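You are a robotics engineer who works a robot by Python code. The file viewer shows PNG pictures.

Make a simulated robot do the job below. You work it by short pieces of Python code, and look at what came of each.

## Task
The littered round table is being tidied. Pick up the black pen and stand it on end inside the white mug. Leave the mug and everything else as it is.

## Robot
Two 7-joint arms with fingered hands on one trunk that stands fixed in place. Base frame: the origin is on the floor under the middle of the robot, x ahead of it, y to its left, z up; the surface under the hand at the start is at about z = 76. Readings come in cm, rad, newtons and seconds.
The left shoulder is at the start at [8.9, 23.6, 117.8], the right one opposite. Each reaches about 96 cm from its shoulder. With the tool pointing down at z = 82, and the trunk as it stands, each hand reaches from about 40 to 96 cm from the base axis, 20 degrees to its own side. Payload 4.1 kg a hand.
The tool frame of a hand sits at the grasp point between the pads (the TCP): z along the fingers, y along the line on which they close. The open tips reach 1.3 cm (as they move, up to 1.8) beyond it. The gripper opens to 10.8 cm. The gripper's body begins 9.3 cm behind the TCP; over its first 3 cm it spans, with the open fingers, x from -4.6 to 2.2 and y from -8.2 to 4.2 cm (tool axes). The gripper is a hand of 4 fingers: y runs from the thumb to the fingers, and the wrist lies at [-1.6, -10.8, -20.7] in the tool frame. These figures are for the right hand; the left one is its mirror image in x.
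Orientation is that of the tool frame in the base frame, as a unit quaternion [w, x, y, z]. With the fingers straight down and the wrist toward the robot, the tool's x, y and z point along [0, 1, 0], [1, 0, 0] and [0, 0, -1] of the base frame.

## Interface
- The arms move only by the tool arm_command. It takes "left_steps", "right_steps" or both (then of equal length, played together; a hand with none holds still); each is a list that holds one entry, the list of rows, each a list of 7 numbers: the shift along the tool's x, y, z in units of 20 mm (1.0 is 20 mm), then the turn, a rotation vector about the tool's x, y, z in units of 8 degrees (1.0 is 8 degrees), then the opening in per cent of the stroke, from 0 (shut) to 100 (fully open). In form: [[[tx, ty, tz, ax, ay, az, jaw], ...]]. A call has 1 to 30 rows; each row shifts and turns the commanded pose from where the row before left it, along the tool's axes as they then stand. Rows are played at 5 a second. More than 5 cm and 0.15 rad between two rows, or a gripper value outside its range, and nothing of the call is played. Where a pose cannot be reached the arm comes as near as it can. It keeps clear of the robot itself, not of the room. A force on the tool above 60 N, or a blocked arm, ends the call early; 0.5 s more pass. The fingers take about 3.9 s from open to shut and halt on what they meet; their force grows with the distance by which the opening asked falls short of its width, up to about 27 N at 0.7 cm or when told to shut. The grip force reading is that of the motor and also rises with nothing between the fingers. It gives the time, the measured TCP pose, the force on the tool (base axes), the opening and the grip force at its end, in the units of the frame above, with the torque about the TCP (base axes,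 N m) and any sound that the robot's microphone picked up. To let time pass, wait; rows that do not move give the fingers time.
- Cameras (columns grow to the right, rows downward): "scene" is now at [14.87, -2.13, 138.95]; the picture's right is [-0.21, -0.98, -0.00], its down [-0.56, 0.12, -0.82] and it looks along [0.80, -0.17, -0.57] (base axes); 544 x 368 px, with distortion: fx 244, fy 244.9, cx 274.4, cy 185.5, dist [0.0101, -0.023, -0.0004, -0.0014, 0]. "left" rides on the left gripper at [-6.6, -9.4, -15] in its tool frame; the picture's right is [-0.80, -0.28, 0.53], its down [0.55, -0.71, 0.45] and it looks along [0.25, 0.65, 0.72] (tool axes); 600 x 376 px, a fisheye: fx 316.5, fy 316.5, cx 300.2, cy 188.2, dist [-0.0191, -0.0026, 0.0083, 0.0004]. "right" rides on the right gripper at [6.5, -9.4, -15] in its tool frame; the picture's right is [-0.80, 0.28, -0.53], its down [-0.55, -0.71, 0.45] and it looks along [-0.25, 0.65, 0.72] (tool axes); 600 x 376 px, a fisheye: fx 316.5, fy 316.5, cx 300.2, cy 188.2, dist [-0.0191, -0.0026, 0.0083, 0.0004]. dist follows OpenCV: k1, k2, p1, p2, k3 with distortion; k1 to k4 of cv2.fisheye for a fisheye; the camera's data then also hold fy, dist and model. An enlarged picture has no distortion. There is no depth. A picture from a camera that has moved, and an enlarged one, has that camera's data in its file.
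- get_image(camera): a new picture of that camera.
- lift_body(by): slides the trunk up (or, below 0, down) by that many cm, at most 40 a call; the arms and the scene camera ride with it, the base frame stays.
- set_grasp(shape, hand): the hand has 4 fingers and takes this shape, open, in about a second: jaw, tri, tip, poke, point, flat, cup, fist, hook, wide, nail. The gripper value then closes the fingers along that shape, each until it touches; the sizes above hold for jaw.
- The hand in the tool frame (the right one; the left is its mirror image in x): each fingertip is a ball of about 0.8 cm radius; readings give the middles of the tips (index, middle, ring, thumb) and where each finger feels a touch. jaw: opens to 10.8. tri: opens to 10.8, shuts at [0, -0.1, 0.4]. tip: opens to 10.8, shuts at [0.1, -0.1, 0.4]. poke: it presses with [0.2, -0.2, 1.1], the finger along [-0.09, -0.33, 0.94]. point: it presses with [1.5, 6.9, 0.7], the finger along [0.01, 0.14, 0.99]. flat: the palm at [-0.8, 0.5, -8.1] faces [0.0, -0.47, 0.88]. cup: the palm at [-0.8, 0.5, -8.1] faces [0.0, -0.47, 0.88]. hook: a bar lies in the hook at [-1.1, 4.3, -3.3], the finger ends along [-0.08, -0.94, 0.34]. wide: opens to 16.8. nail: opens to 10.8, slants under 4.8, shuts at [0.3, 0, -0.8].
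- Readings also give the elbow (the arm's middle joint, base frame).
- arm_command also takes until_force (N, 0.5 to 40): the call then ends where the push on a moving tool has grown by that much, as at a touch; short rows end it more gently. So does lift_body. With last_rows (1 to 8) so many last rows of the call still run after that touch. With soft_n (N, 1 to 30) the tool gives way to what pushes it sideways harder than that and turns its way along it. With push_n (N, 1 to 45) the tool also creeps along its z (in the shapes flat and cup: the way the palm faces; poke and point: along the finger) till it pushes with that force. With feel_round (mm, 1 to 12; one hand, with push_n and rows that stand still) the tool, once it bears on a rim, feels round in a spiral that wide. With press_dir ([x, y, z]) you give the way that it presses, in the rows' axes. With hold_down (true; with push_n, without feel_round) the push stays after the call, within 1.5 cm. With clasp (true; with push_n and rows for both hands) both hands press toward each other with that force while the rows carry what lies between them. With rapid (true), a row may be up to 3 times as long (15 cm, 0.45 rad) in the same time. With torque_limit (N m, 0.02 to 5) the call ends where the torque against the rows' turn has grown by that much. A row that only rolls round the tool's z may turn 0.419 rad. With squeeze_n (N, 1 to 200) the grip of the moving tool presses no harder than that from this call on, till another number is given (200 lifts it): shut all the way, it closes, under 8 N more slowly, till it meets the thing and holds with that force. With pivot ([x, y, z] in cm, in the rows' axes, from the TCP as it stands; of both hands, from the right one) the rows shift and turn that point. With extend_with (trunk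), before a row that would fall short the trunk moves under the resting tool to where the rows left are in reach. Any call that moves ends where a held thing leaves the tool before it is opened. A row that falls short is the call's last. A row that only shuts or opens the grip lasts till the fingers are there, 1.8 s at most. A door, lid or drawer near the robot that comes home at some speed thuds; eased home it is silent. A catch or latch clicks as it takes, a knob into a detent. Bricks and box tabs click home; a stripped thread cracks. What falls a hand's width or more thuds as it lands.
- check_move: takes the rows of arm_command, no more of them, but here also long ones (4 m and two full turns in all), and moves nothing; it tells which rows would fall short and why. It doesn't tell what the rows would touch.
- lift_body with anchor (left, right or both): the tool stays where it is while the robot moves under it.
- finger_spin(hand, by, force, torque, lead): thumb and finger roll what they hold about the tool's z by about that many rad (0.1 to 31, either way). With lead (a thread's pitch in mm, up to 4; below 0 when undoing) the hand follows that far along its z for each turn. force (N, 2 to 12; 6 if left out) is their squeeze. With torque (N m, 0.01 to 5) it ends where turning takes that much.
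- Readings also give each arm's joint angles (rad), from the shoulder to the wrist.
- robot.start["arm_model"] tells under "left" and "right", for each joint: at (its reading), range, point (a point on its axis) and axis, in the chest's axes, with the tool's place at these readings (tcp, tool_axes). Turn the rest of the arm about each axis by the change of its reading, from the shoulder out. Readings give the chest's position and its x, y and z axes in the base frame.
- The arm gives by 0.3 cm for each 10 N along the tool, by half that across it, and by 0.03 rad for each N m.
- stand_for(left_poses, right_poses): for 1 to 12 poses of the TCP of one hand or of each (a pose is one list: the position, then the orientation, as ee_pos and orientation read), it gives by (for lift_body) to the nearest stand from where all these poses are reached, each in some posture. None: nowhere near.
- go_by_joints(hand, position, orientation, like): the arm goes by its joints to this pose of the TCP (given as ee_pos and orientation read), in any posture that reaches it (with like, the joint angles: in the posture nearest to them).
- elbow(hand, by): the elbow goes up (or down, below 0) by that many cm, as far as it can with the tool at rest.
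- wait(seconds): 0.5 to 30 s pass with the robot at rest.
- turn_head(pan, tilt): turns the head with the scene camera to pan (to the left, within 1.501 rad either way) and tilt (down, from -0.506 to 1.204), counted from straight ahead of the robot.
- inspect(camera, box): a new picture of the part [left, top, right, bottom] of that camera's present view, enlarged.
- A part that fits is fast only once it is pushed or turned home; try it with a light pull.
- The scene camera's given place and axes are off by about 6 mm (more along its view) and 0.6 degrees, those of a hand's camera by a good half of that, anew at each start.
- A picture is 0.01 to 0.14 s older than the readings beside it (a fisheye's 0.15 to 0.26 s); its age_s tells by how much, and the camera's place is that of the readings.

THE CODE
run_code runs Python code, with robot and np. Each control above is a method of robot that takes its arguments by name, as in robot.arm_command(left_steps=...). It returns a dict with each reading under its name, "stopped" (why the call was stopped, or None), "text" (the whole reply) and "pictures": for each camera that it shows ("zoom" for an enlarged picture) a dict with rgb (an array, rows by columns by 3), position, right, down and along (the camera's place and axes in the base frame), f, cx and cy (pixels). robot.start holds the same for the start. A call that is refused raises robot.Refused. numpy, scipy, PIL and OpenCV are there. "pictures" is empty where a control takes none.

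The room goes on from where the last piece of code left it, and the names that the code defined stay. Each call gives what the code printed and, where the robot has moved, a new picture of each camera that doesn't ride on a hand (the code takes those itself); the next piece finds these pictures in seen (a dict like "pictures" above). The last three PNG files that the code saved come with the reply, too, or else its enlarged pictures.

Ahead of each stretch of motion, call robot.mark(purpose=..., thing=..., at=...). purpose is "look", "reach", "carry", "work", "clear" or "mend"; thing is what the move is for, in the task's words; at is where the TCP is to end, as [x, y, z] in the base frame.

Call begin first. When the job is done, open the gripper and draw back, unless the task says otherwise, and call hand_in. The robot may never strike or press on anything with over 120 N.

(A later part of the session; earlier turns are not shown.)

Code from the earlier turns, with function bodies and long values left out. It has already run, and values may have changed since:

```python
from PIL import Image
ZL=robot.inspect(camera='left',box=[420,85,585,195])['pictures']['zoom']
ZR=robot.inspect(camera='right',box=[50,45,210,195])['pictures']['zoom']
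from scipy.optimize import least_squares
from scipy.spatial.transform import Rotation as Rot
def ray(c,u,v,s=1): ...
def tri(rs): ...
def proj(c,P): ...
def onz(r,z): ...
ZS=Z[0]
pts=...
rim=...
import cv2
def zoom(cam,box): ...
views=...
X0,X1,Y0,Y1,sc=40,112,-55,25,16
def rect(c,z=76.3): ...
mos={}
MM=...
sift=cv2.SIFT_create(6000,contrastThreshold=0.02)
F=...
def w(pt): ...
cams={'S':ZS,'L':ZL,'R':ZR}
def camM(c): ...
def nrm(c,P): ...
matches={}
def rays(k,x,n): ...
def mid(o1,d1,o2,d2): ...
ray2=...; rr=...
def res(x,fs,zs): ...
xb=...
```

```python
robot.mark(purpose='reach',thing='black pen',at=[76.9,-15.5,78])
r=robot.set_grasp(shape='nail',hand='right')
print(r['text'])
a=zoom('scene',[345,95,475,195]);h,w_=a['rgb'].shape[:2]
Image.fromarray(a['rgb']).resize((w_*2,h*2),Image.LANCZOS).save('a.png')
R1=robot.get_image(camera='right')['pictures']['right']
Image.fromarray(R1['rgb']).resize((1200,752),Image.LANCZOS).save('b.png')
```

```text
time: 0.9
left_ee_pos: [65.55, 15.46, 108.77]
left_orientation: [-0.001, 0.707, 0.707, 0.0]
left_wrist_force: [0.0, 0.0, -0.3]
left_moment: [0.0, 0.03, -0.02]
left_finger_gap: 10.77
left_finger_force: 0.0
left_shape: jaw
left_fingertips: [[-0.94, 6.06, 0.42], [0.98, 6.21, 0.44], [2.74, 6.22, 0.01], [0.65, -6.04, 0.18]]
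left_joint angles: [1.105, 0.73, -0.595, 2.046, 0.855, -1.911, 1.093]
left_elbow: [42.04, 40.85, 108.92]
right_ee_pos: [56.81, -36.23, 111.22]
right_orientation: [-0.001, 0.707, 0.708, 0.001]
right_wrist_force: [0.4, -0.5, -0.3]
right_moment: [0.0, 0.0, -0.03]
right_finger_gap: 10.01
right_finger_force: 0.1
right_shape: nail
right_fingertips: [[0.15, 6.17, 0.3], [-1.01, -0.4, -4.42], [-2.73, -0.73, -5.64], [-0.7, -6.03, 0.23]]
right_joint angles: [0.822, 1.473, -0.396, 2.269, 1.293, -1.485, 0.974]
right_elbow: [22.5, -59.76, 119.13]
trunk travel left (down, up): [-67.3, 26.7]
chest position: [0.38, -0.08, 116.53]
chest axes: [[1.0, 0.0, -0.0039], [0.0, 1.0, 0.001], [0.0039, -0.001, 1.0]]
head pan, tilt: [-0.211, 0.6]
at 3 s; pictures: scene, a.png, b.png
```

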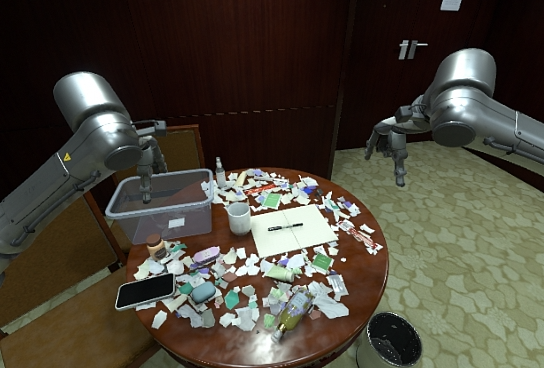

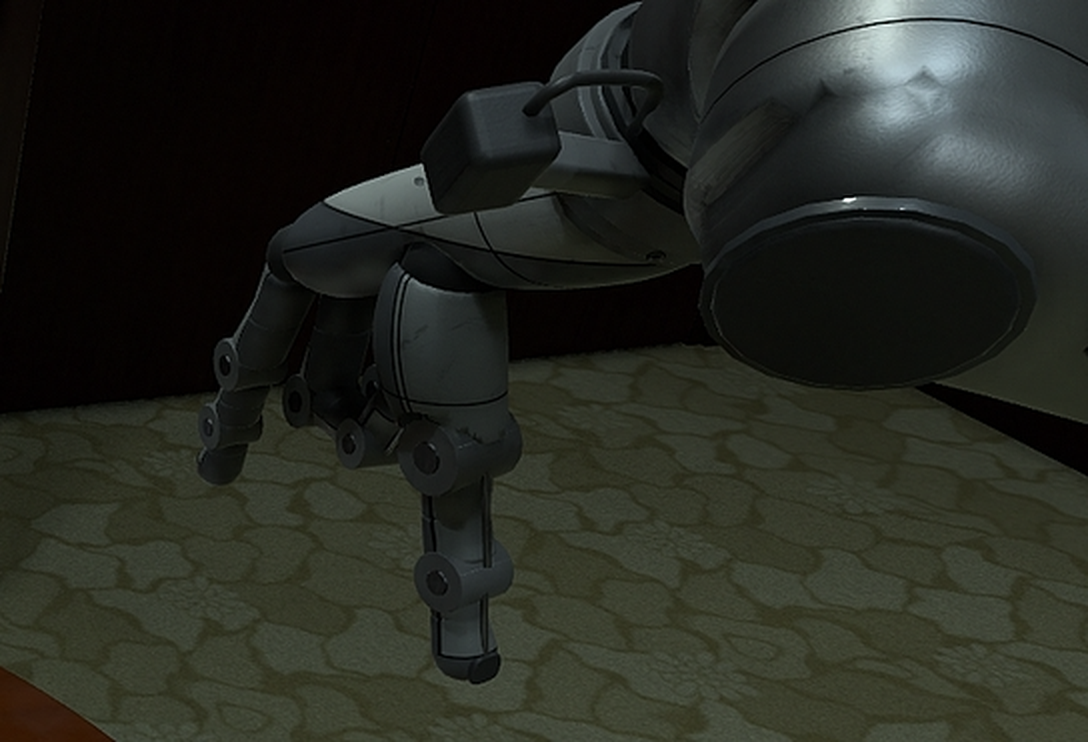

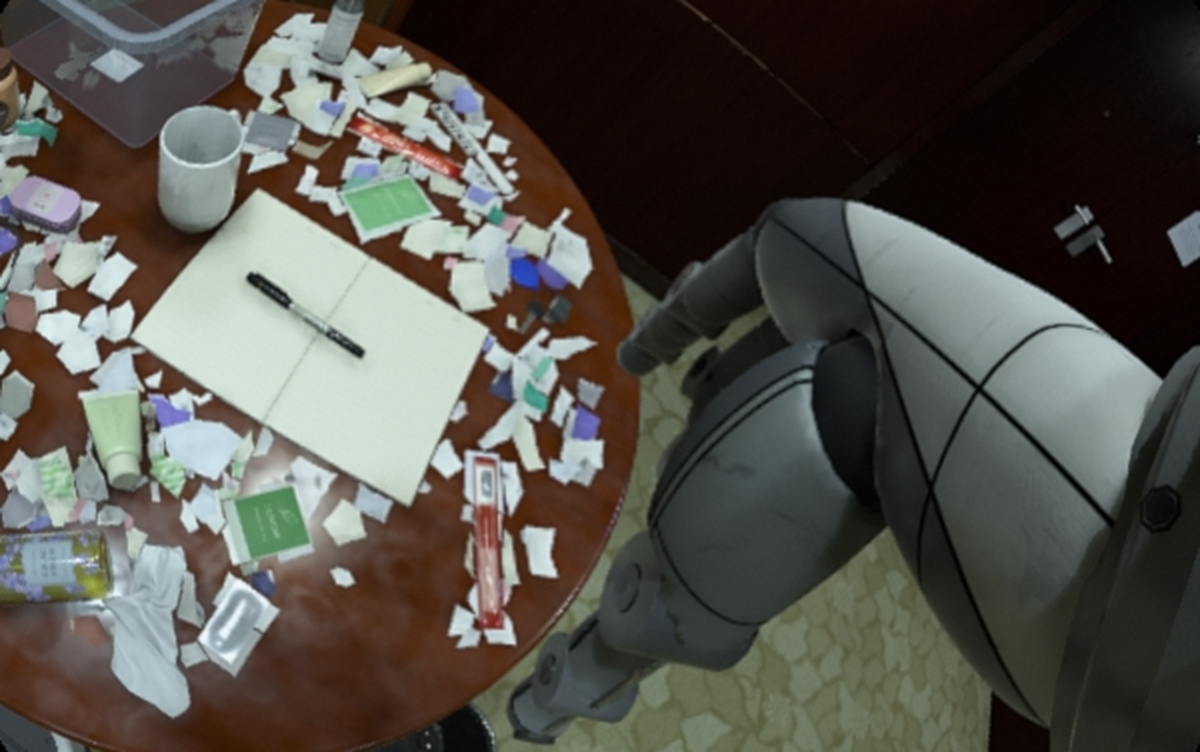

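```python
def Rq(q): return Rot.from_quat([q[1],q[2],q[3],q[0]])
def qR(R): x=R.as_quat();return [x[3],x[0],x[1],x[2]]
def pose(r): return np.array(r['right_ee_pos'],float),Rq(r['right_orientation'])
def rows_from(p0,R0_,path):
    out=[]
    for p1,R1_,j in path:
        out.append([*map(float,R0_.inv().apply(p1-p0)/2),*map(float,np.degrees((R0_.inv()*R1_).as_rotvec())/8),float(j)]);p0,R0_=p1,R1_
    return out
def ease(t): t=np.clip(t,0,1);return t*t*(3-2*t)
def slerp(A,B,s): return A*Rot.from_rotvec((A.inv()*B).as_rotvec()*s)
def bez(P,s):
    P=[np.array(x,float) for x in P]
    while len(P)>1: P=[a*(1-s)+b*s for a,b in zip(P,P[1:])]
    return P[0]
Rdown=Rot.from_matrix(np.array([[0,1,0],[1,0,0],[0,0,-1.]]).T)
Rg=Rot.from_euler('z',0.5,degrees=True)*Rot.from_euler('x',-15,degrees=True)*Rdown
Rp=Rot.from_euler('x',80,degrees=True)*Rdown
print(Rg.as_matrix().round(2),Rp.as_matrix().round(2))
p0,Rc=pose(r)
pre=np.array([76.95,-13.9,83.0])
rows=rows_from(p0,Rc,[(pre,Rg,33),(np.array([76.95,-14.3,77]),Rg,33),(np.array([76.95,-14.3,84]),Rg,33),(np.array([79.7,-4,102]),Rp,33),(np.array([79.7,-4,88]),Rp,33),(np.array([76,-14,97]),Rp,33)])
print(robot.check_move(right_steps=[rows])['text'])
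```

```text
[[-0.01  1.    0.  ]
 [ 0.97  0.01 -0.26]
 [-0.26  0.   -0.97]] [[ 0.    1.    0.  ]
 [ 0.17  0.    0.98]
 [ 0.98  0.   -0.17]]
every row is in reach
right fingertips at the last pose, as now bent (base frame): [[82.0, -13.7, 97.1], [75.5, -19.2, 97.0], [75.1, -20.4, 95.5], [69.8, -14.0, 96.4]]
at 5 s; pictures: scene
```

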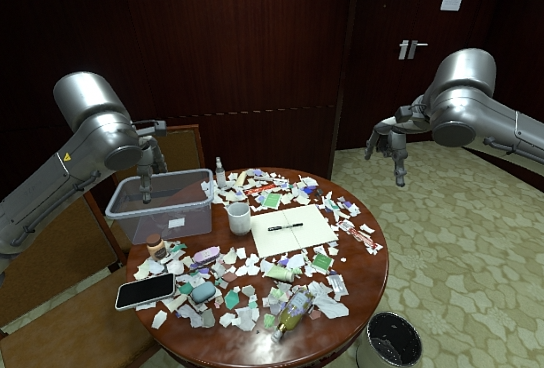

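```python
pre=np.array([76.95,-14.4,81.3])
N=18
path=[(bez([p0,p0+[10,11,-4],pre+[0,0,12],pre],ease(i/N)),slerp(Rc,Rg,ease(i/N*1.15)),31) for i in range(1,N+1)]
rows=rows_from(p0,Rc,path)
print(max(np.linalg.norm(x[:3])*2 for x in rows))
robot.mark(purpose='reach',thing='black pen',at=list(map(float,pre)))
r=robot.arm_command(right_steps=[rows])
def show(r): print(r['stopped'],{k:v for k,v in r.items() if k.startswith('right') or 'sound' in k or k in('time','chest position')})
show(r)
def sv(q,n,s=2):
    h,w_=q['rgb'].shape[:2];Image.fromarray(q['rgb']).resize((w_*s,h*s),Image.LANCZOS).save(n+'.png')
R2=robot.get_image(camera='right')['pictures']['right'];sv(R2,'a')
ZR2=zoom('right',[190,180,370,360]);sv(ZR2,'b')
ZL2=zoom('left',[420,85,585,195]);sv(ZL2,'c')
```

```text
3.933975094414828
None {'time': 10.0, 'right_ee_pos': [76.78, -14.44, 81.36], 'right_orientation': [0.094, 0.698, 0.704, -0.092], 'right_wrist_force': [-0.2, 0.4, 0.5], 'right_moment': [-0.02, 0.03, 0.0], 'right_finger_gap': 3.33, 'right_finger_force': 0.2, 'right_shape': 'nail', 'right_fingertips': [[0.12, 2.38, -0.86], [-0.99, -0.46, -5.17], [-2.67, -0.78, -5.93], [-0.02, -2.55, -0.81]], 'right_joint angles': [1.04, 0.559, -1.171, 1.45, 0.48, -1.363, 1.063], 'right_elbow': [41.97, -35.39, 102.5], "right joints allow a turn about the tool's z of": [1.396, -1.745], 'chest position': [0.65, -0.0, 116.45]}
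at 10 s; pictures: scene, a.png, b.png, c.png
```

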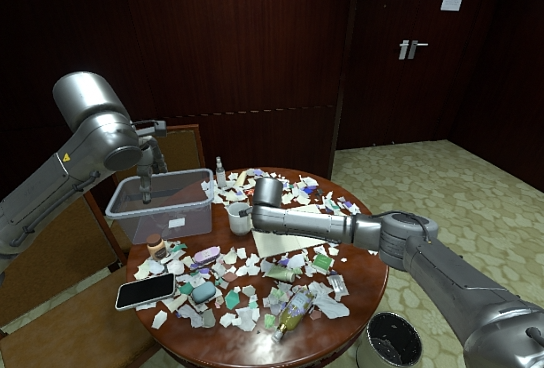

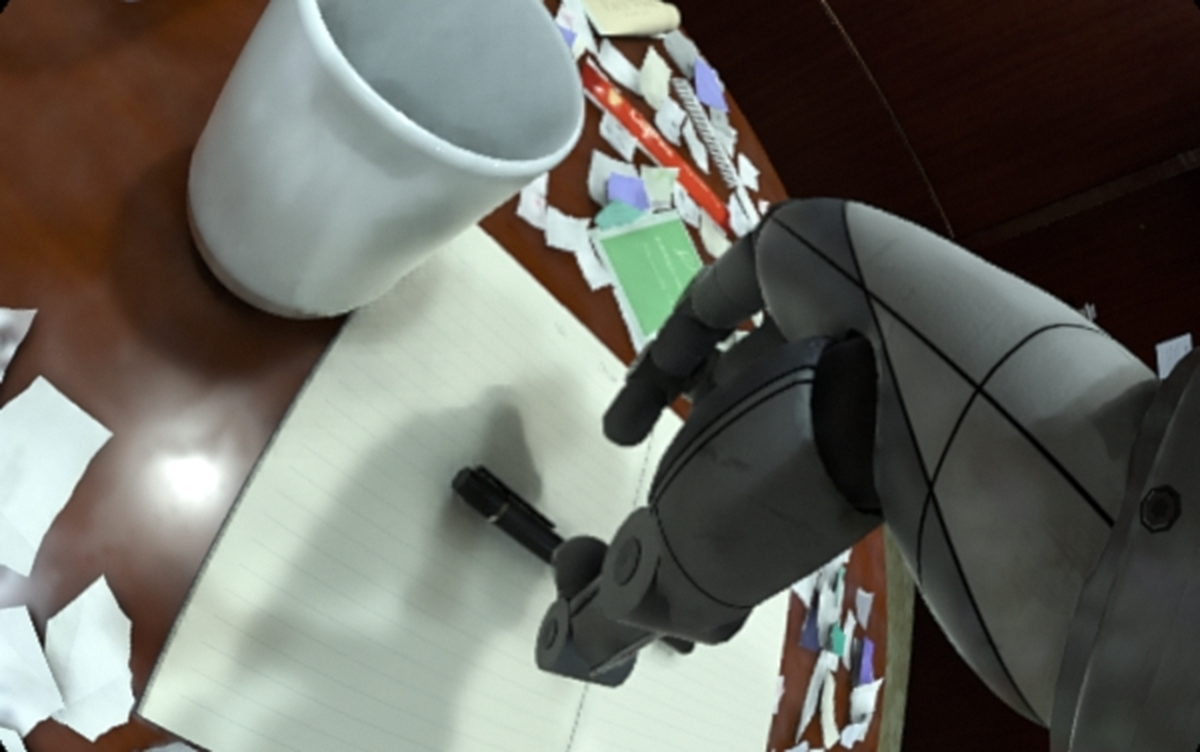

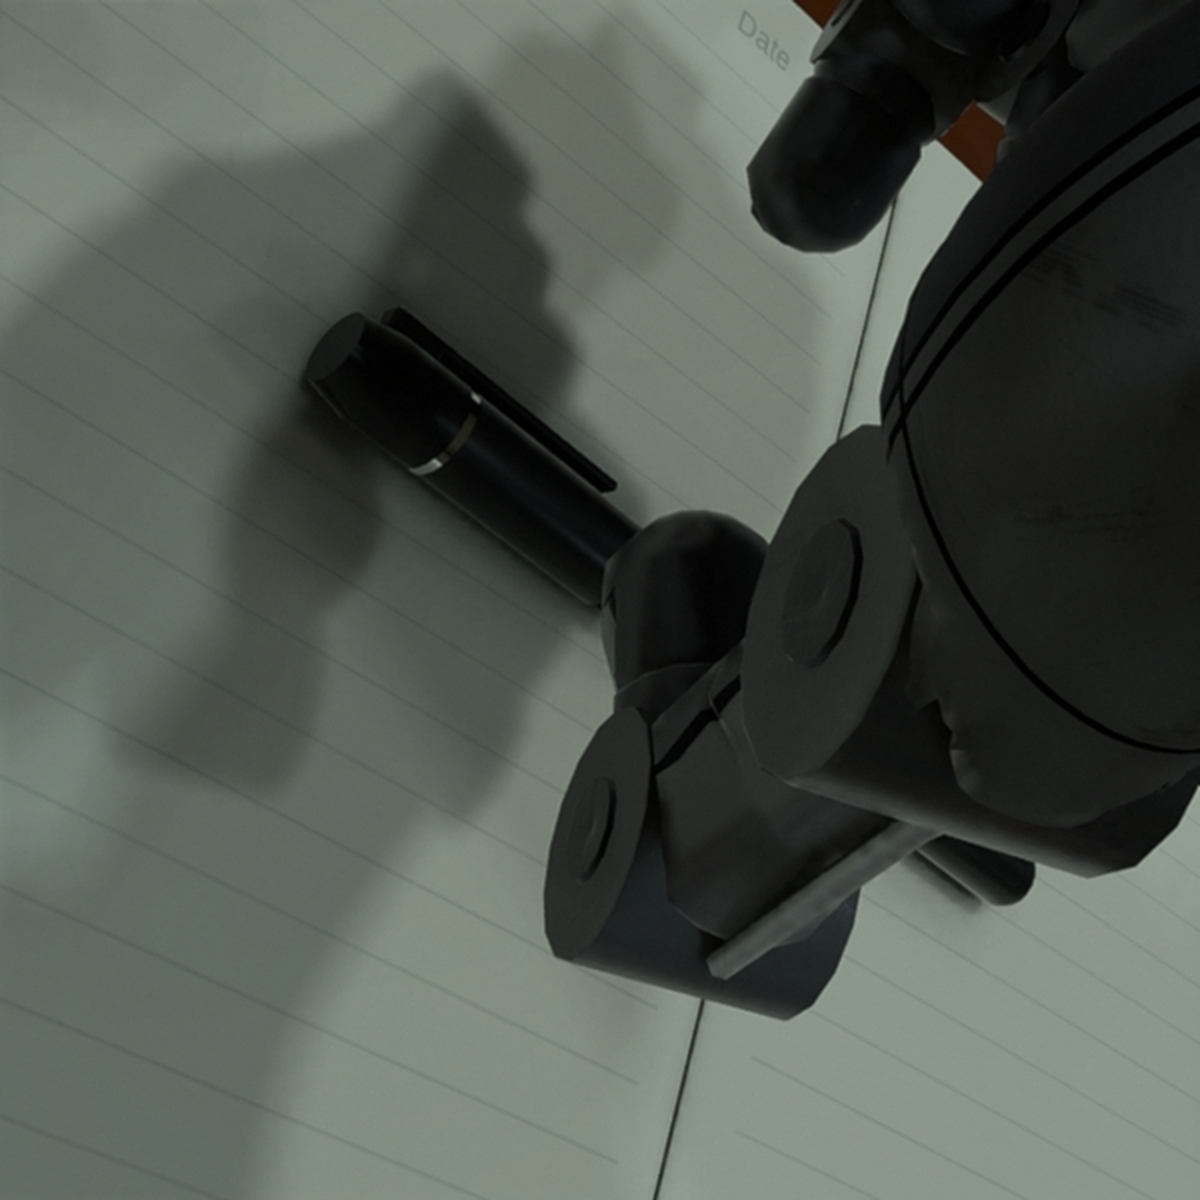

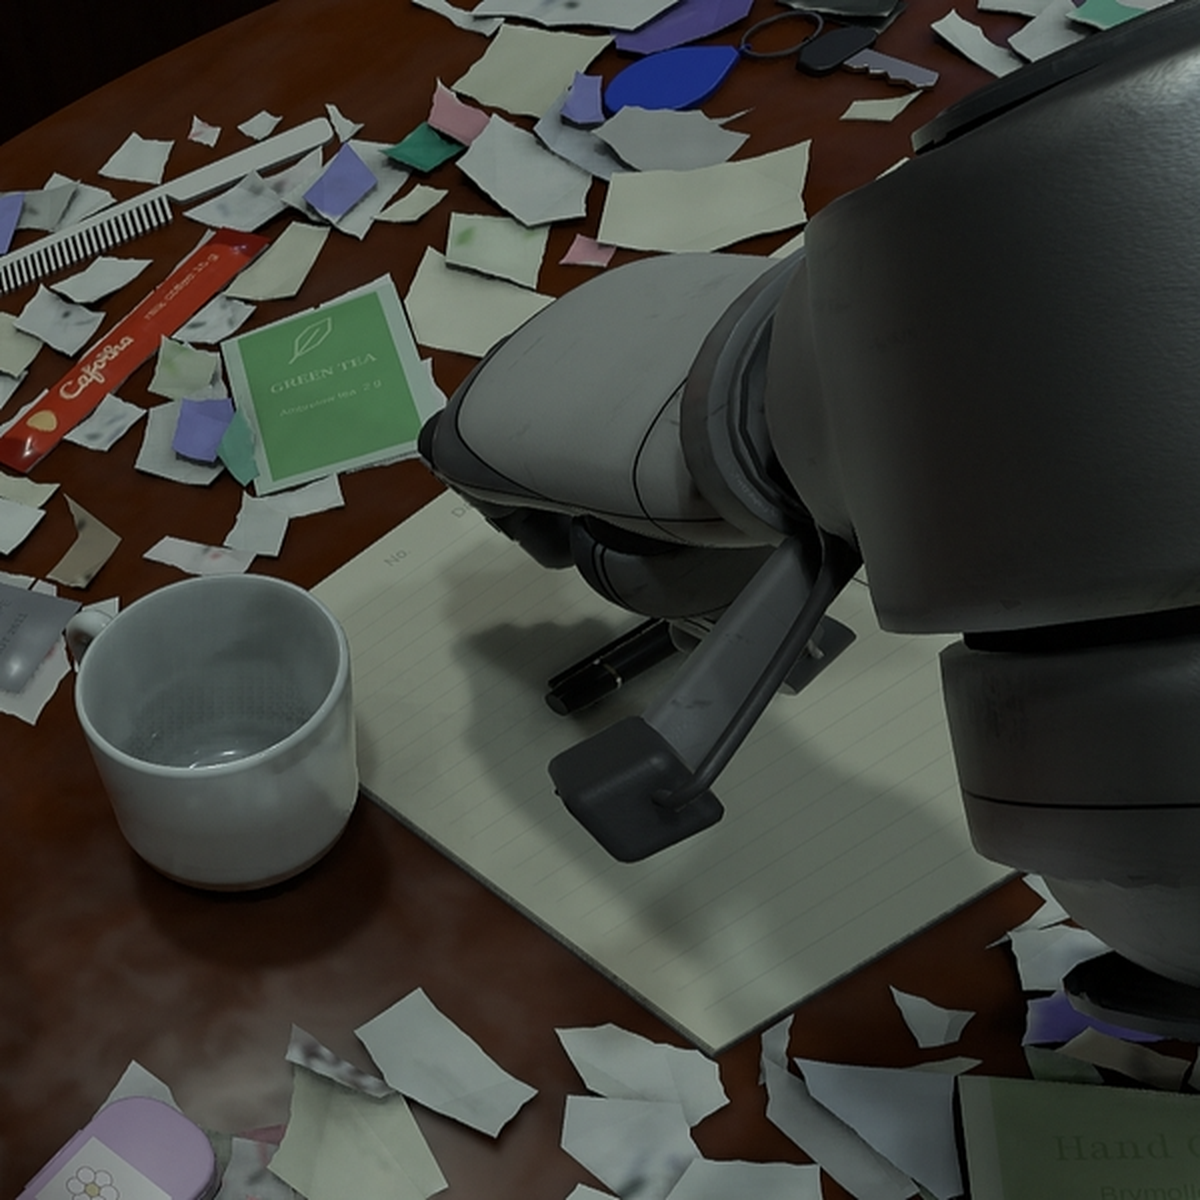

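```python
def corr(c,k):
    i='SLR'.index(k);q=xb[7*i:7*i+7];M0=camM(cams[k]);M=camM(c)
    dp=M0.T@q[:3];dR=M0.T@Rot.from_rotvec(q[3:6]).as_matrix()@M0
    M2=M@dR;d=dict(c);d['position']=c['position']+M@dp;d['right'],d['down'],d['along']=M2.T;return d
p1,R1_=pose(r)
tips=p1+R1_.apply(np.array(r['right_fingertips']))
print(tips)
for nm,c,c0 in (('raw',ZR2,ZR),('corr',corr(ZR2,'R'),corr(ZR,'R'))):
    print(nm,'index',proj(c,tips[0])*2,'thumb',proj(c,tips[3])*2,'cap',proj(c,[76.9,-12.2,77.5])*2,'tail',proj(c,[77.0,-25.35,77.5])*2,c['f'])
    print(tri([ray(c,335,346,2),ray(c0,714,789,2)]),onz(ray(c,335,346,2),77.5))
    print(tri([ray(c,1012,882,2),ray(c0,1056,994,2)]),onz(ray(c,1012,882,2),77.5))
```

```text
[[ 79.15556933 -14.07902524  82.1629742 ]
 [ 76.30771307 -14.05179115  86.60850826]
 [ 75.99825261 -15.47827309  87.77973987]
 [ 74.22708795 -14.2705137   82.14288853]]
raw index [833.99497742 193.83063984] thumb [705.23471798 620.67861893] cap [361.77436087 342.63199684] tail [1030.01296249  878.65337967] 899.5
(array([ 76.67894534, -11.83768016,  77.78458829]), [0.15, 0.15]) [ 76.66469913 -11.92636674  77.5       ]
(array([ 77.01982806, -25.05677998,  77.5470438 ]), [0.23, 0.23]) [ 76.78301064 -24.96054523  77.5       ]
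corr index [840.2121131  203.35075072] thumb [706.84921008 644.86460089] cap [356.81220553 352.42619457] tail [1034.85444765  893.81388835] 899.5
(array([ 76.894819  , -12.00958477,  77.32448585]), [0.0, 0.0]) [ 76.80156732 -11.92920648  77.5       ]
(array([ 77.19050849, -25.23375962,  77.19582421]), [0.08, 0.08]) [ 76.92534046 -24.79703418  77.5       ]
at 10 s; pictures: none, as the robot has not moved
```

```python
dz=np.cumsum([1,1,1,.6,.4,.3,.2,.2,.2,.2,.2,.2,.2])
path=[(p1+np.array([.12*min(d/3,1),0.05*min(d/3,1),-d]),R1_,26) for d in dz]
robot.mark(purpose='reach',thing='black pen',at=[76.9,-14.4,76.8])
r=robot.arm_command(right_steps=[rows_from(p1,R1_,path)],until_force=2.5)
show(r)
ZR3=zoom('right',[190,180,370,360]);sv(ZR3,'b')
```

```text
stopped in row 11 (right hand): the force on the tool changed by as much as was asked; the commanded pose now lies on the row's line, as far along as the tool got {'time': 13.3, 'right_ee_pos': [76.92, -14.46, 76.79], 'right_orientation': [0.094, 0.698, 0.704, -0.092], 'right_wrist_force': [-0.2, -0.4, 0.8], 'right_moment': [0.0, 0.0, -0.01], 'right_finger_gap': 2.63, 'right_finger_force': 0.0, 'right_shape': 'nail', 'right_fingertips': [[0.06, 2.15, -0.72], [-0.91, -0.38, -5.08], [-2.77, -0.89, -5.92], [-0.04, -2.14, -0.81]], 'right_touch': [[0.47, 1.86, 0.07], None, None, None], 'right_joint angles': [0.993, 0.511, -1.196, 1.36, 0.424, -1.285, 1.075], 'right_elbow': [41.28, -34.75, 100.05], "right joints allow a turn about the tool's z of": [1.222, -1.571], 'chest position': [0.63, -0.0, 116.45]}
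at 13 s; pictures: scene, b.png
```

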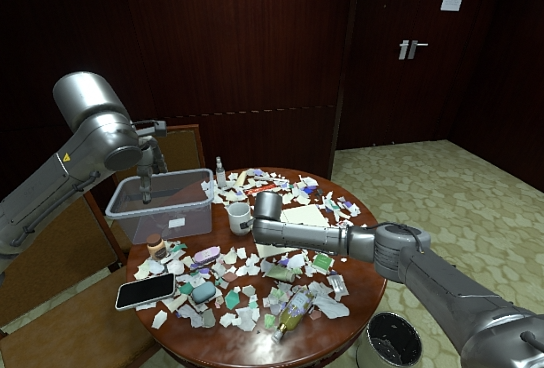

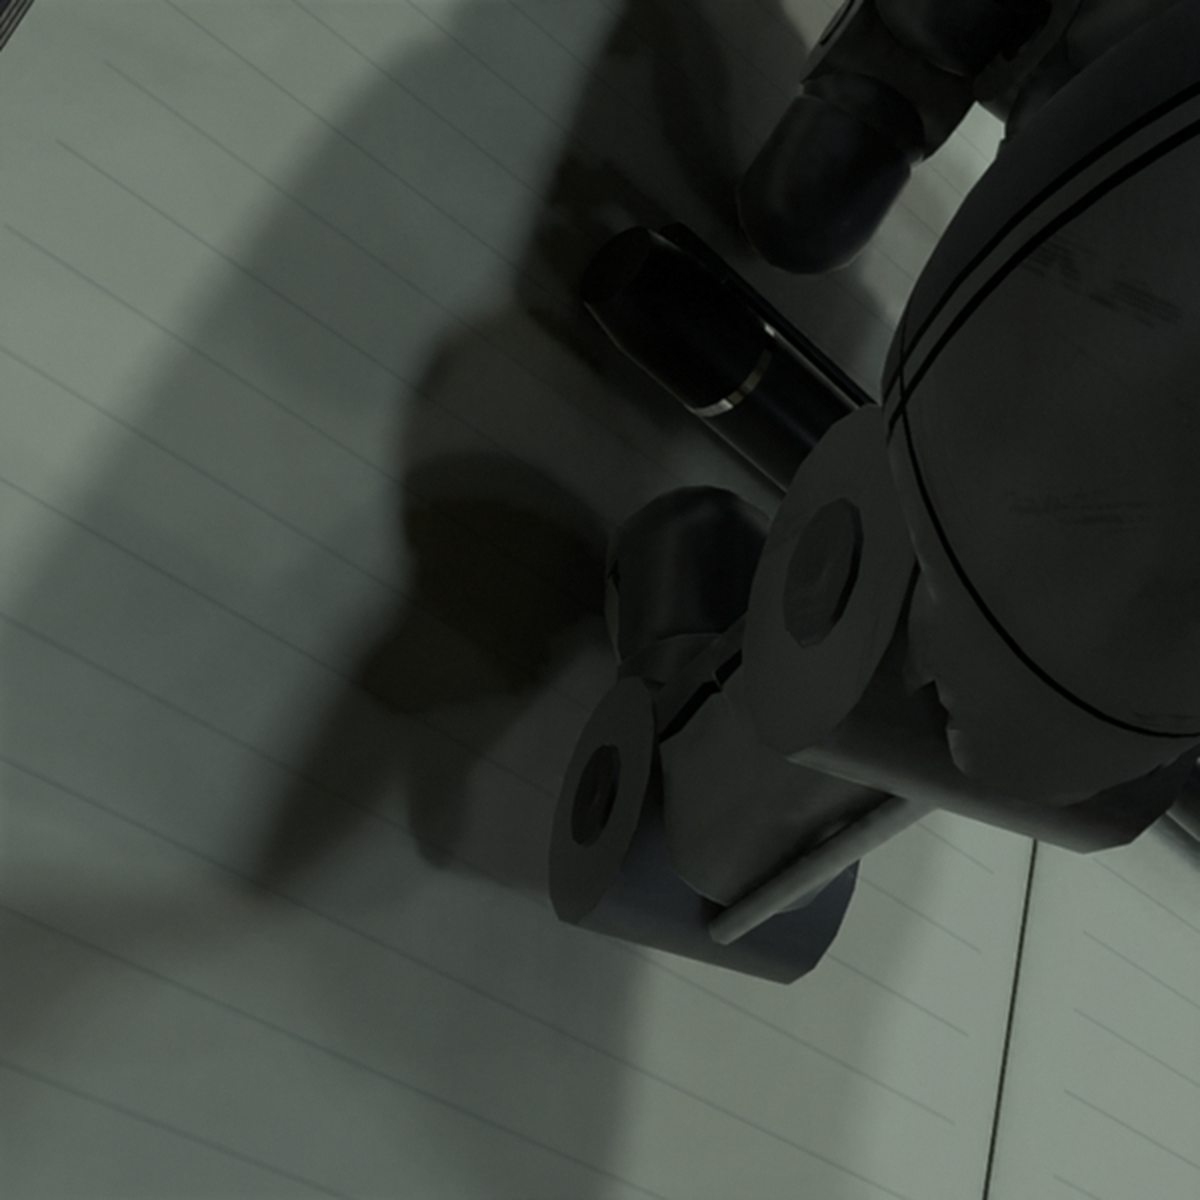

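```python
p2,R2_=pose(r)
robot.mark(purpose='reach',thing='black pen',at=list(map(float,p2)))
r=robot.arm_command(right_steps=[[[0,0,0,0,0,0,0]]*2],squeeze_n=7,push_n=2.5,press_dir=list(map(float,R2_.inv().apply([0,0,-1]))))
show(r)
def svg(q,n,s=2,g=.55):
    h,w_=q['rgb'].shape[:2];Image.fromarray((255*(q['rgb']/255)**g).astype('u1')).resize((w_*s,h*s),Image.LANCZOS).save(n+'.png')
ZR4=zoom('right',[190,180,370,360]);svg(ZR4,'b')
```

```text
None {'time': 15.0, 'right_ee_pos': [76.88, -14.44, 76.68], 'right_orientation': [0.094, 0.698, 0.704, -0.092], 'right_wrist_force': [-0.3, -0.1, 2.9], 'right_mean force': [0.51, -0.15, 2.3], 'right_moment': [0.03, -0.03, -0.01], 'right_finger_gap': 0.74, 'right_finger_force': 6.5, 'right_shape': 'nail', 'right_fingertips': [[0.27, 1.25, -0.73], [-0.92, -0.31, -5.82], [-2.73, -0.73, -6.61], [0.18, -1.1, -0.91]], 'right_touch': [[0.07, 0.87, -0.25], None, None, [-0.09, -0.31, -0.37]], 'right_joint angles': [0.993, 0.511, -1.194, 1.36, 0.426, -1.286, 1.075], 'right_elbow': [41.28, -34.75, 100.05], "right joints allow a turn about the tool's z of": [1.222, -1.571], 'chest position': [0.63, 0.01, 116.46]}
at 15 s; pictures: scene, b.png
```

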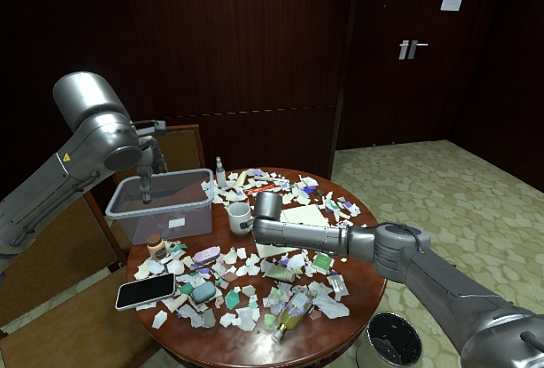

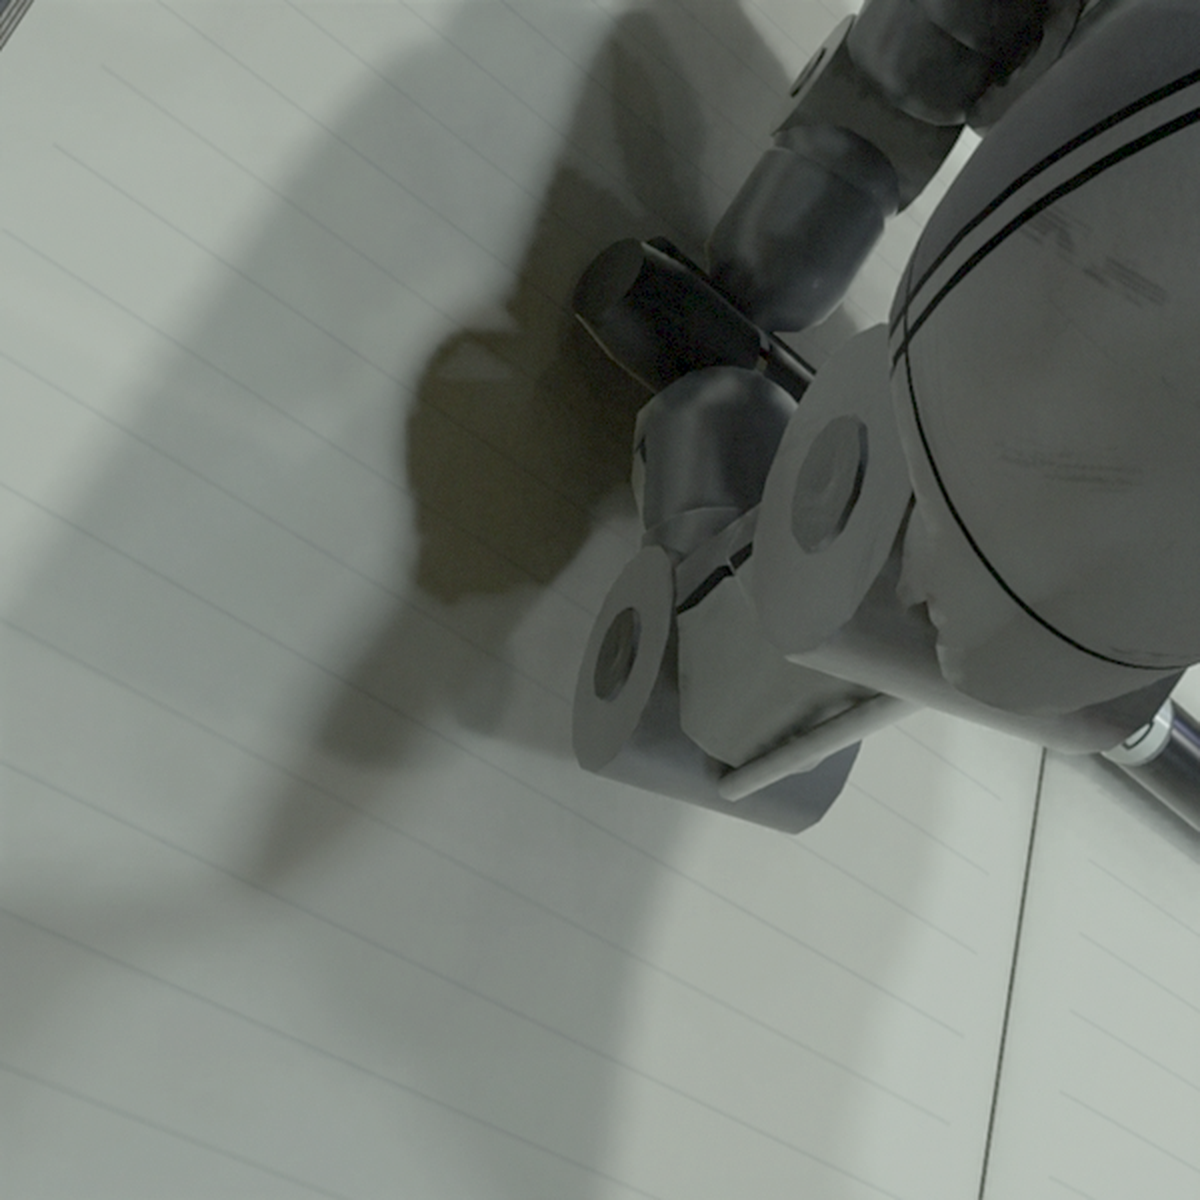

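```python
p2,R2_=pose(r)
path=[(p2+[0,0,d],R2_,0) for d in np.cumsum([.5,.8,.8,.8,.8,.8,.8])]
robot.mark(purpose='carry',thing='black pen',at=list(map(float,path[-1][0])))
r=robot.arm_command(right_steps=[rows_from(p2,R2_,path)])
show(r)
R5=robot.get_image(camera='right')['pictures']['right'];sv(R5,'a')
ZR5=zoom('right',[250,190,436,376]);svg(ZR5,'b')
```

```text
stopped in row 5 (right hand): the held thing left the tool; the commanded pose is now the measured one {'time': 16.4, 'right_ee_pos': [76.94, -14.43, 80.14], 'right_orientation': [0.094, 0.698, 0.704, -0.092], 'right_wrist_force': [0.9, -0.2, 0.2], 'right_moment': [-0.03, -0.01, -0.01], 'right_finger_gap': 0.0, 'right_finger_force': 0.1, 'right_shape': 'nail', 'right_fingertips': [[0.35, 1.05, -0.75], [-0.84, -0.56, -5.28], [-2.73, -0.79, -6.22], [0.32, -0.55, -0.92]], 'right_joint angles': [1.021, 0.536, -1.161, 1.421, 0.456, -1.349, 1.054], 'right_elbow': [41.48, -34.94, 101.56], "right joints allow a turn about the tool's z of": [1.396, -1.571], 'chest position': [0.64, -0.0, 116.45]}
at 16 s; pictures: scene, a.png, b.png
```

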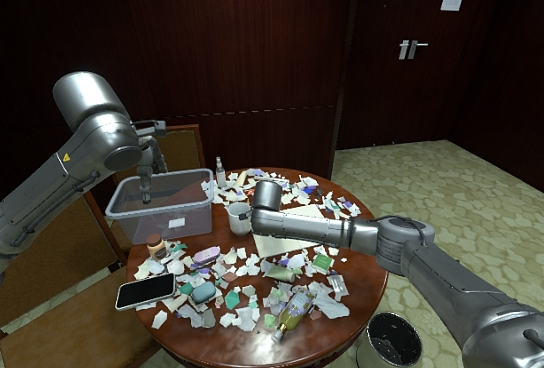

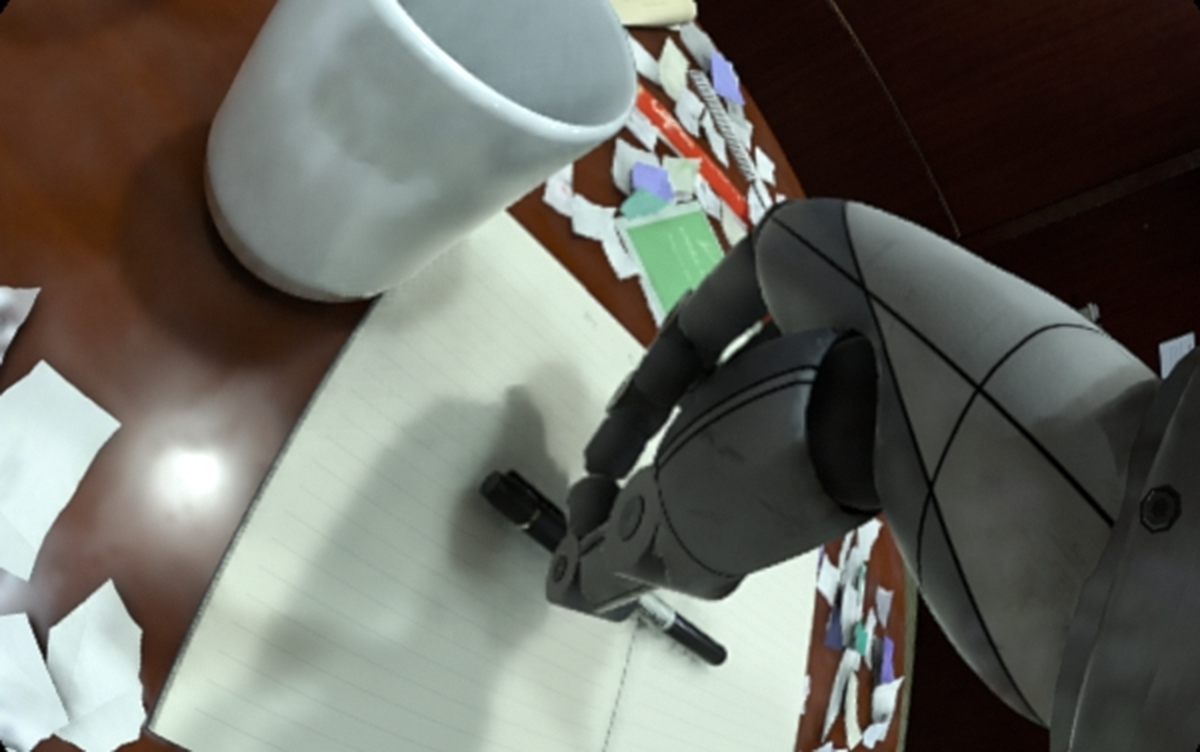

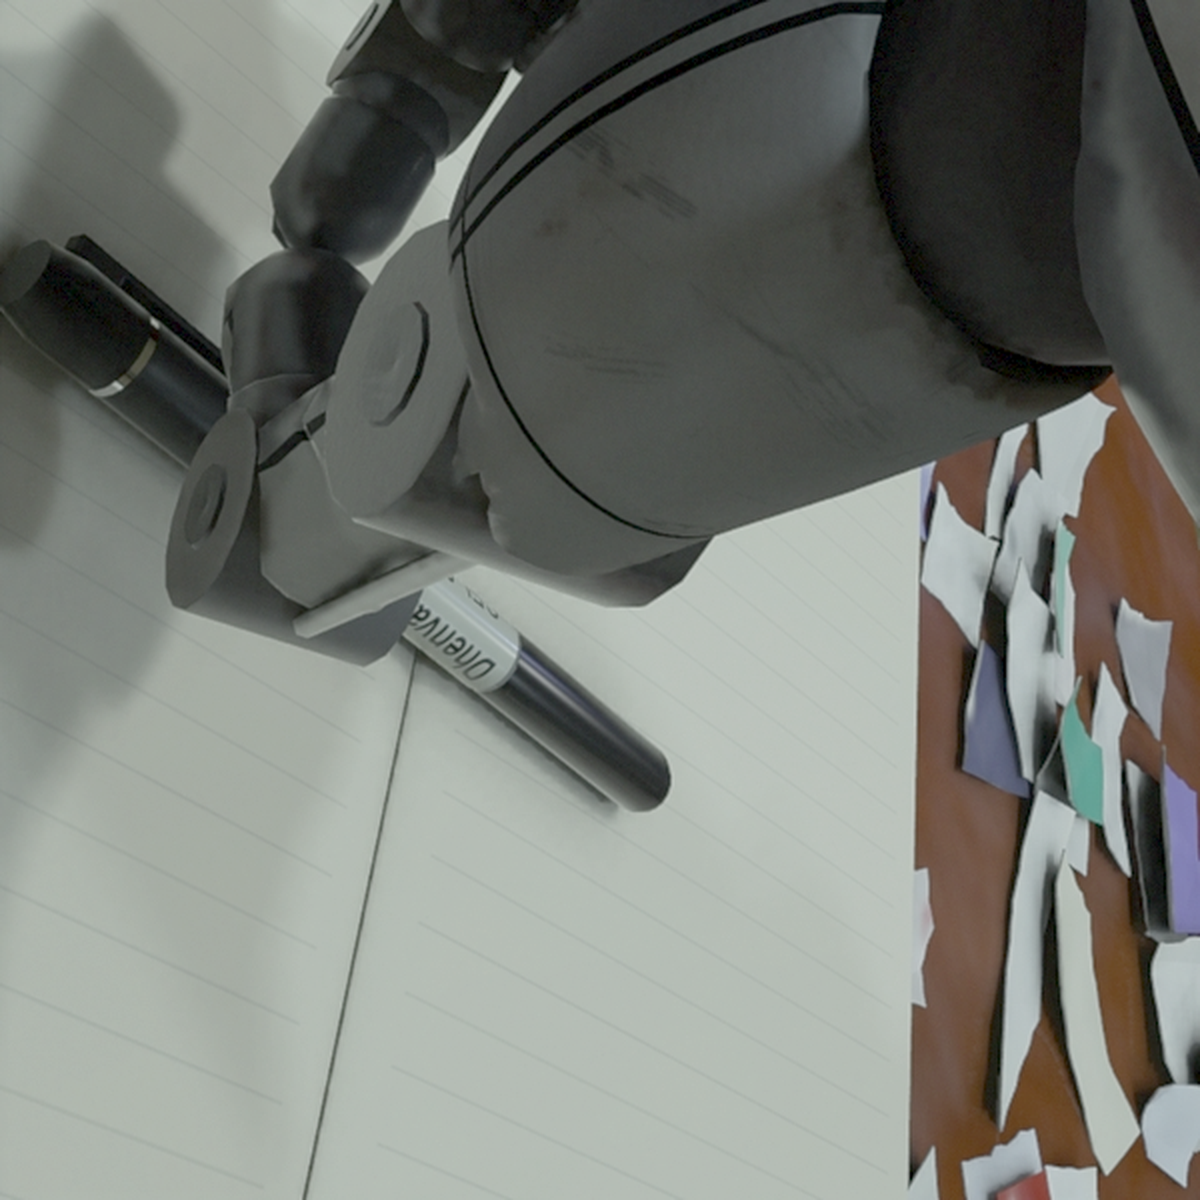

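```python
ZR6=zoom('right',[220,200,380,360]);svg(ZR6,'b')
for c in (ZR5,corr(ZR5,'R')):
    print(onz(ray(c,22,272,2),77.2),onz(ray(c,645,782,2),77.2))
for c in (ZR2,corr(ZR2,'R')):
    print(onz(ray(c,335,346,2),77.2),onz(ray(c,1012,882,2),77.2))
for c in (ZR3,corr(ZR3,'R')):
    print(onz(ray(c,612,266,2),77.2))
```

```text
[ 76.78826939 -12.28898372  77.2       ] [ 76.82000669 -25.81748487  77.2       ]
[ 76.92152921 -12.27160005  77.2       ] [ 76.9620473  -25.62229547  77.2       ]
[ 76.83395471 -12.06439884  77.2       ] [ 76.95441604 -25.33541886  77.2       ]
[ 76.96825098 -12.06834717  77.2       ] [ 77.0943079 -25.1736036  77.2      ]
[ 76.71344548 -11.94484336  77.2       ]
[ 76.82134209 -11.88172982  77.2       ]
at 16 s; pictures: b.png
```

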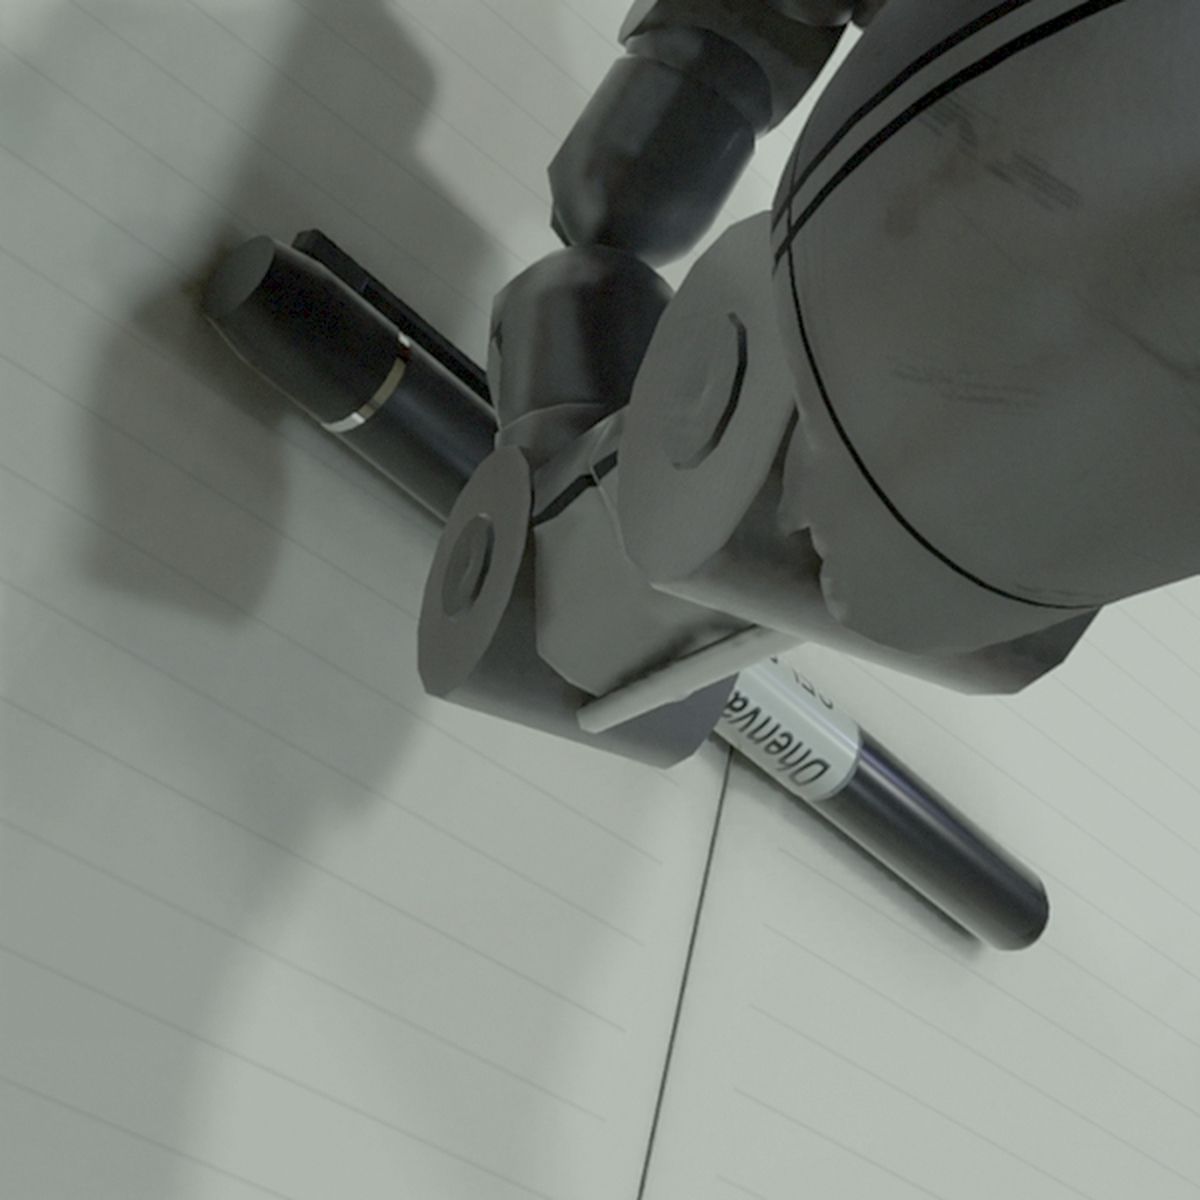

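```python
p3,R3_=pose(r)
Rg2=Rot.from_euler('y',-2.5,degrees=True)*Rdown
print(Rg2.apply([[0.27,1.25,-0.73],[0.18,-1.1,-0.91]]))
g=np.array([76.77,-15.1,77.4])-Rg2.apply([0.22,0.03,-0.8]);print(g)
path=[]
for i in range(1,6):
    s=ease(i/5);path.append((np.r_[p3[:2]+(g[:2]-p3[:2])*s,p3[2]+(78.4-p3[2])*(i/5)**1.4],slerp(R3_,Rg2,s),23))
for z in (77.9,77.4,77.1,76.9,76.75,76.6,76.45,76.3,76.15,76.0):
    path.append((np.r_[g[:2],z],Rg2,23))
robot.mark(purpose='mend',thing='black pen',at=list(map(float,g)))
r=robot.arm_command(right_steps=[rows_from(p3,R3_,path)],until_force=3.5)
show(r)
ZR7=zoom('right',[240,180,370,310]);svg(ZR7,'b')
```

```text
[[ 1.21696812  0.27        0.78382944]
 [-1.13864669  0.18        0.86115256]]
[ 76.77492406 -15.32        76.59945284]
stopped in row 14 (right hand): the force on the tool changed by as much as was asked; the commanded pose now lies on the row's line, as far along as the tool got {'time': 19.8, 'right_ee_pos': [76.83, -15.22, 76.54], 'right_orientation': [0.015, 0.706, 0.708, 0.015], 'right_wrist_force': [0.5, 0.2, 1.7], 'right_moment': [0.03, 0.03, -0.01], 'right_finger_gap': 2.46, 'right_finger_force': 0.0, 'right_shape': 'nail', 'right_fingertips': [[0.12, 2.05, -0.82], [-1.0, -0.43, -4.99], [-2.7, -0.74, -5.94], [0.03, -2.08, -0.9]], 'right_touch': [None, None, None, [0.54, -1.61, -0.05]], 'right_joint angles': [0.874, 0.593, -1.052, 1.45, 0.438, -1.098, 1.107], 'right_elbow': [38.43, -38.62, 98.15], "right joints allow a turn about the tool's z of": [1.571, -1.571], 'chest position': [0.61, -0.02, 116.45]}
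at 20 s; pictures: scene, b.png
```

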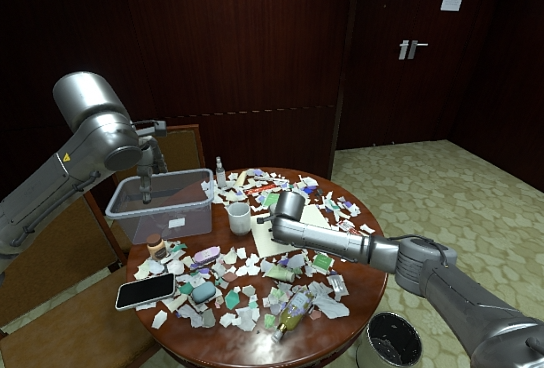

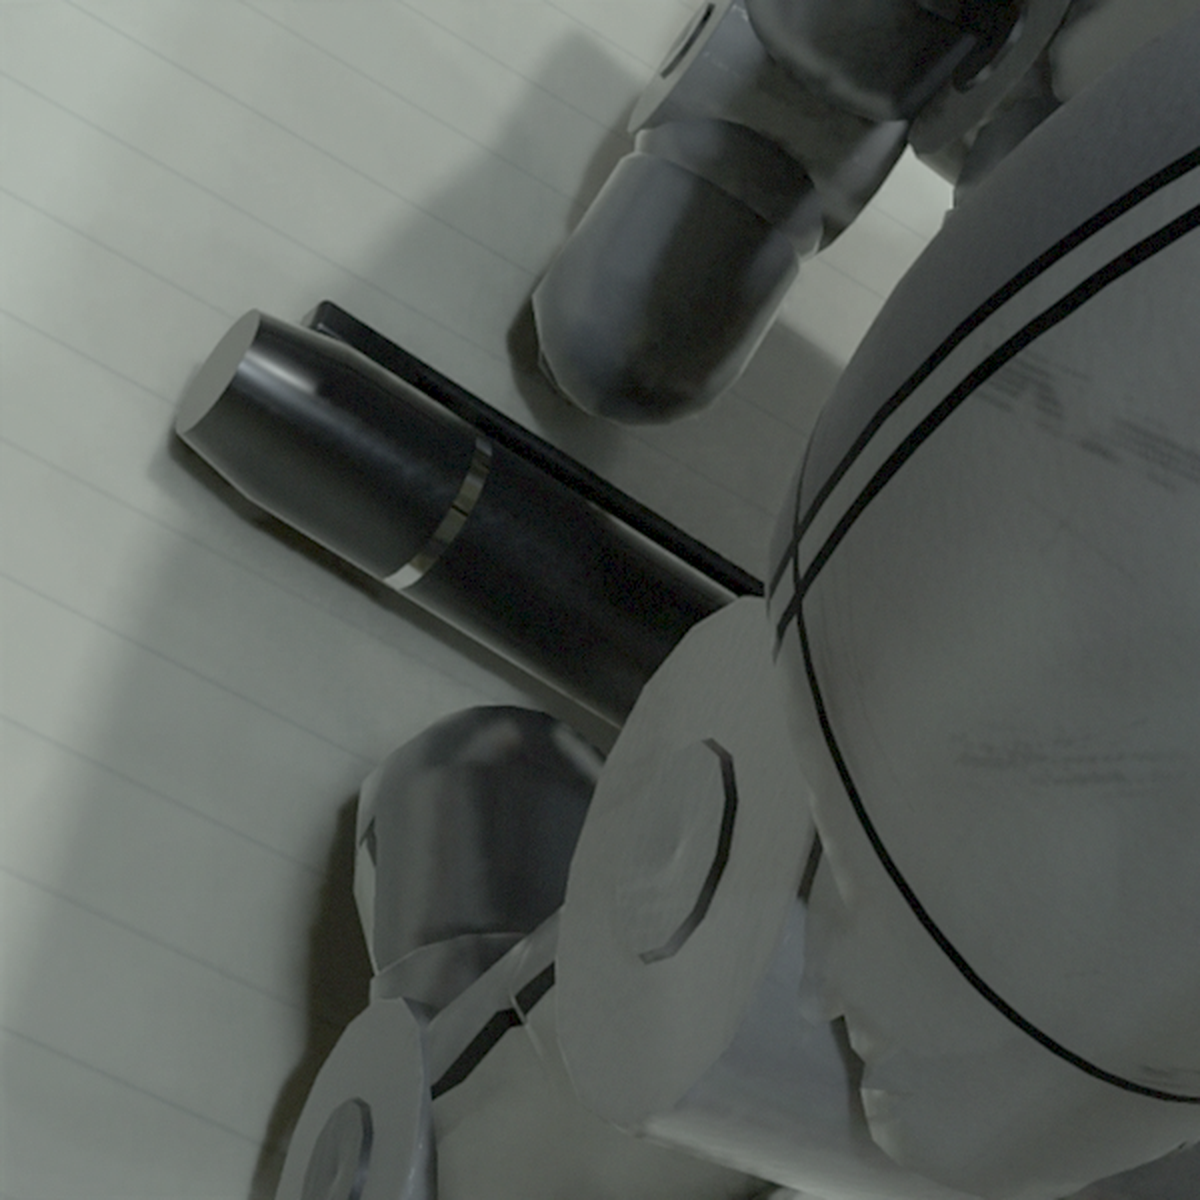

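```python
r=robot.arm_command(right_steps=[[[0,0,0,0,0,0,23]]*3+[[0,0,0,0,0,0,0]]*2],squeeze_n=5,push_n=3.5)
show(r)
ZR8=zoom('right',[240,180,370,310]);svg(ZR8,'b')
```

```text
None {'time': 22.1, 'right_ee_pos': [76.8, -15.15, 76.54], 'right_orientation': [0.017, 0.705, 0.708, 0.016], 'right_wrist_force': [1.1, -0.6, 3.1], 'right_mean force': [0.54, -0.4, 3.1], 'right_moment': [0.0, 0.02, 0.04], 'right_finger_gap': 0.98, 'right_finger_force': 4.6, 'right_shape': 'nail', 'right_fingertips': [[0.32, 1.24, -0.81], [-0.88, -0.38, -5.69], [-2.67, -0.71, -6.6], [0.09, -1.29, -0.88]], 'right_touch': [[0.41, 0.76, -0.28], None, None, [0.15, -0.68, -0.77]], 'right_joint angles': [0.873, 0.592, -1.052, 1.447, 0.435, -1.094, 1.107], 'right_elbow': [38.21, -38.61, 97.83], "right joints allow a turn about the tool's z of": [1.571, -1.571], 'chest position': [0.6, -0.03, 116.46]}
at 22 s; pictures: scene, b.png
```

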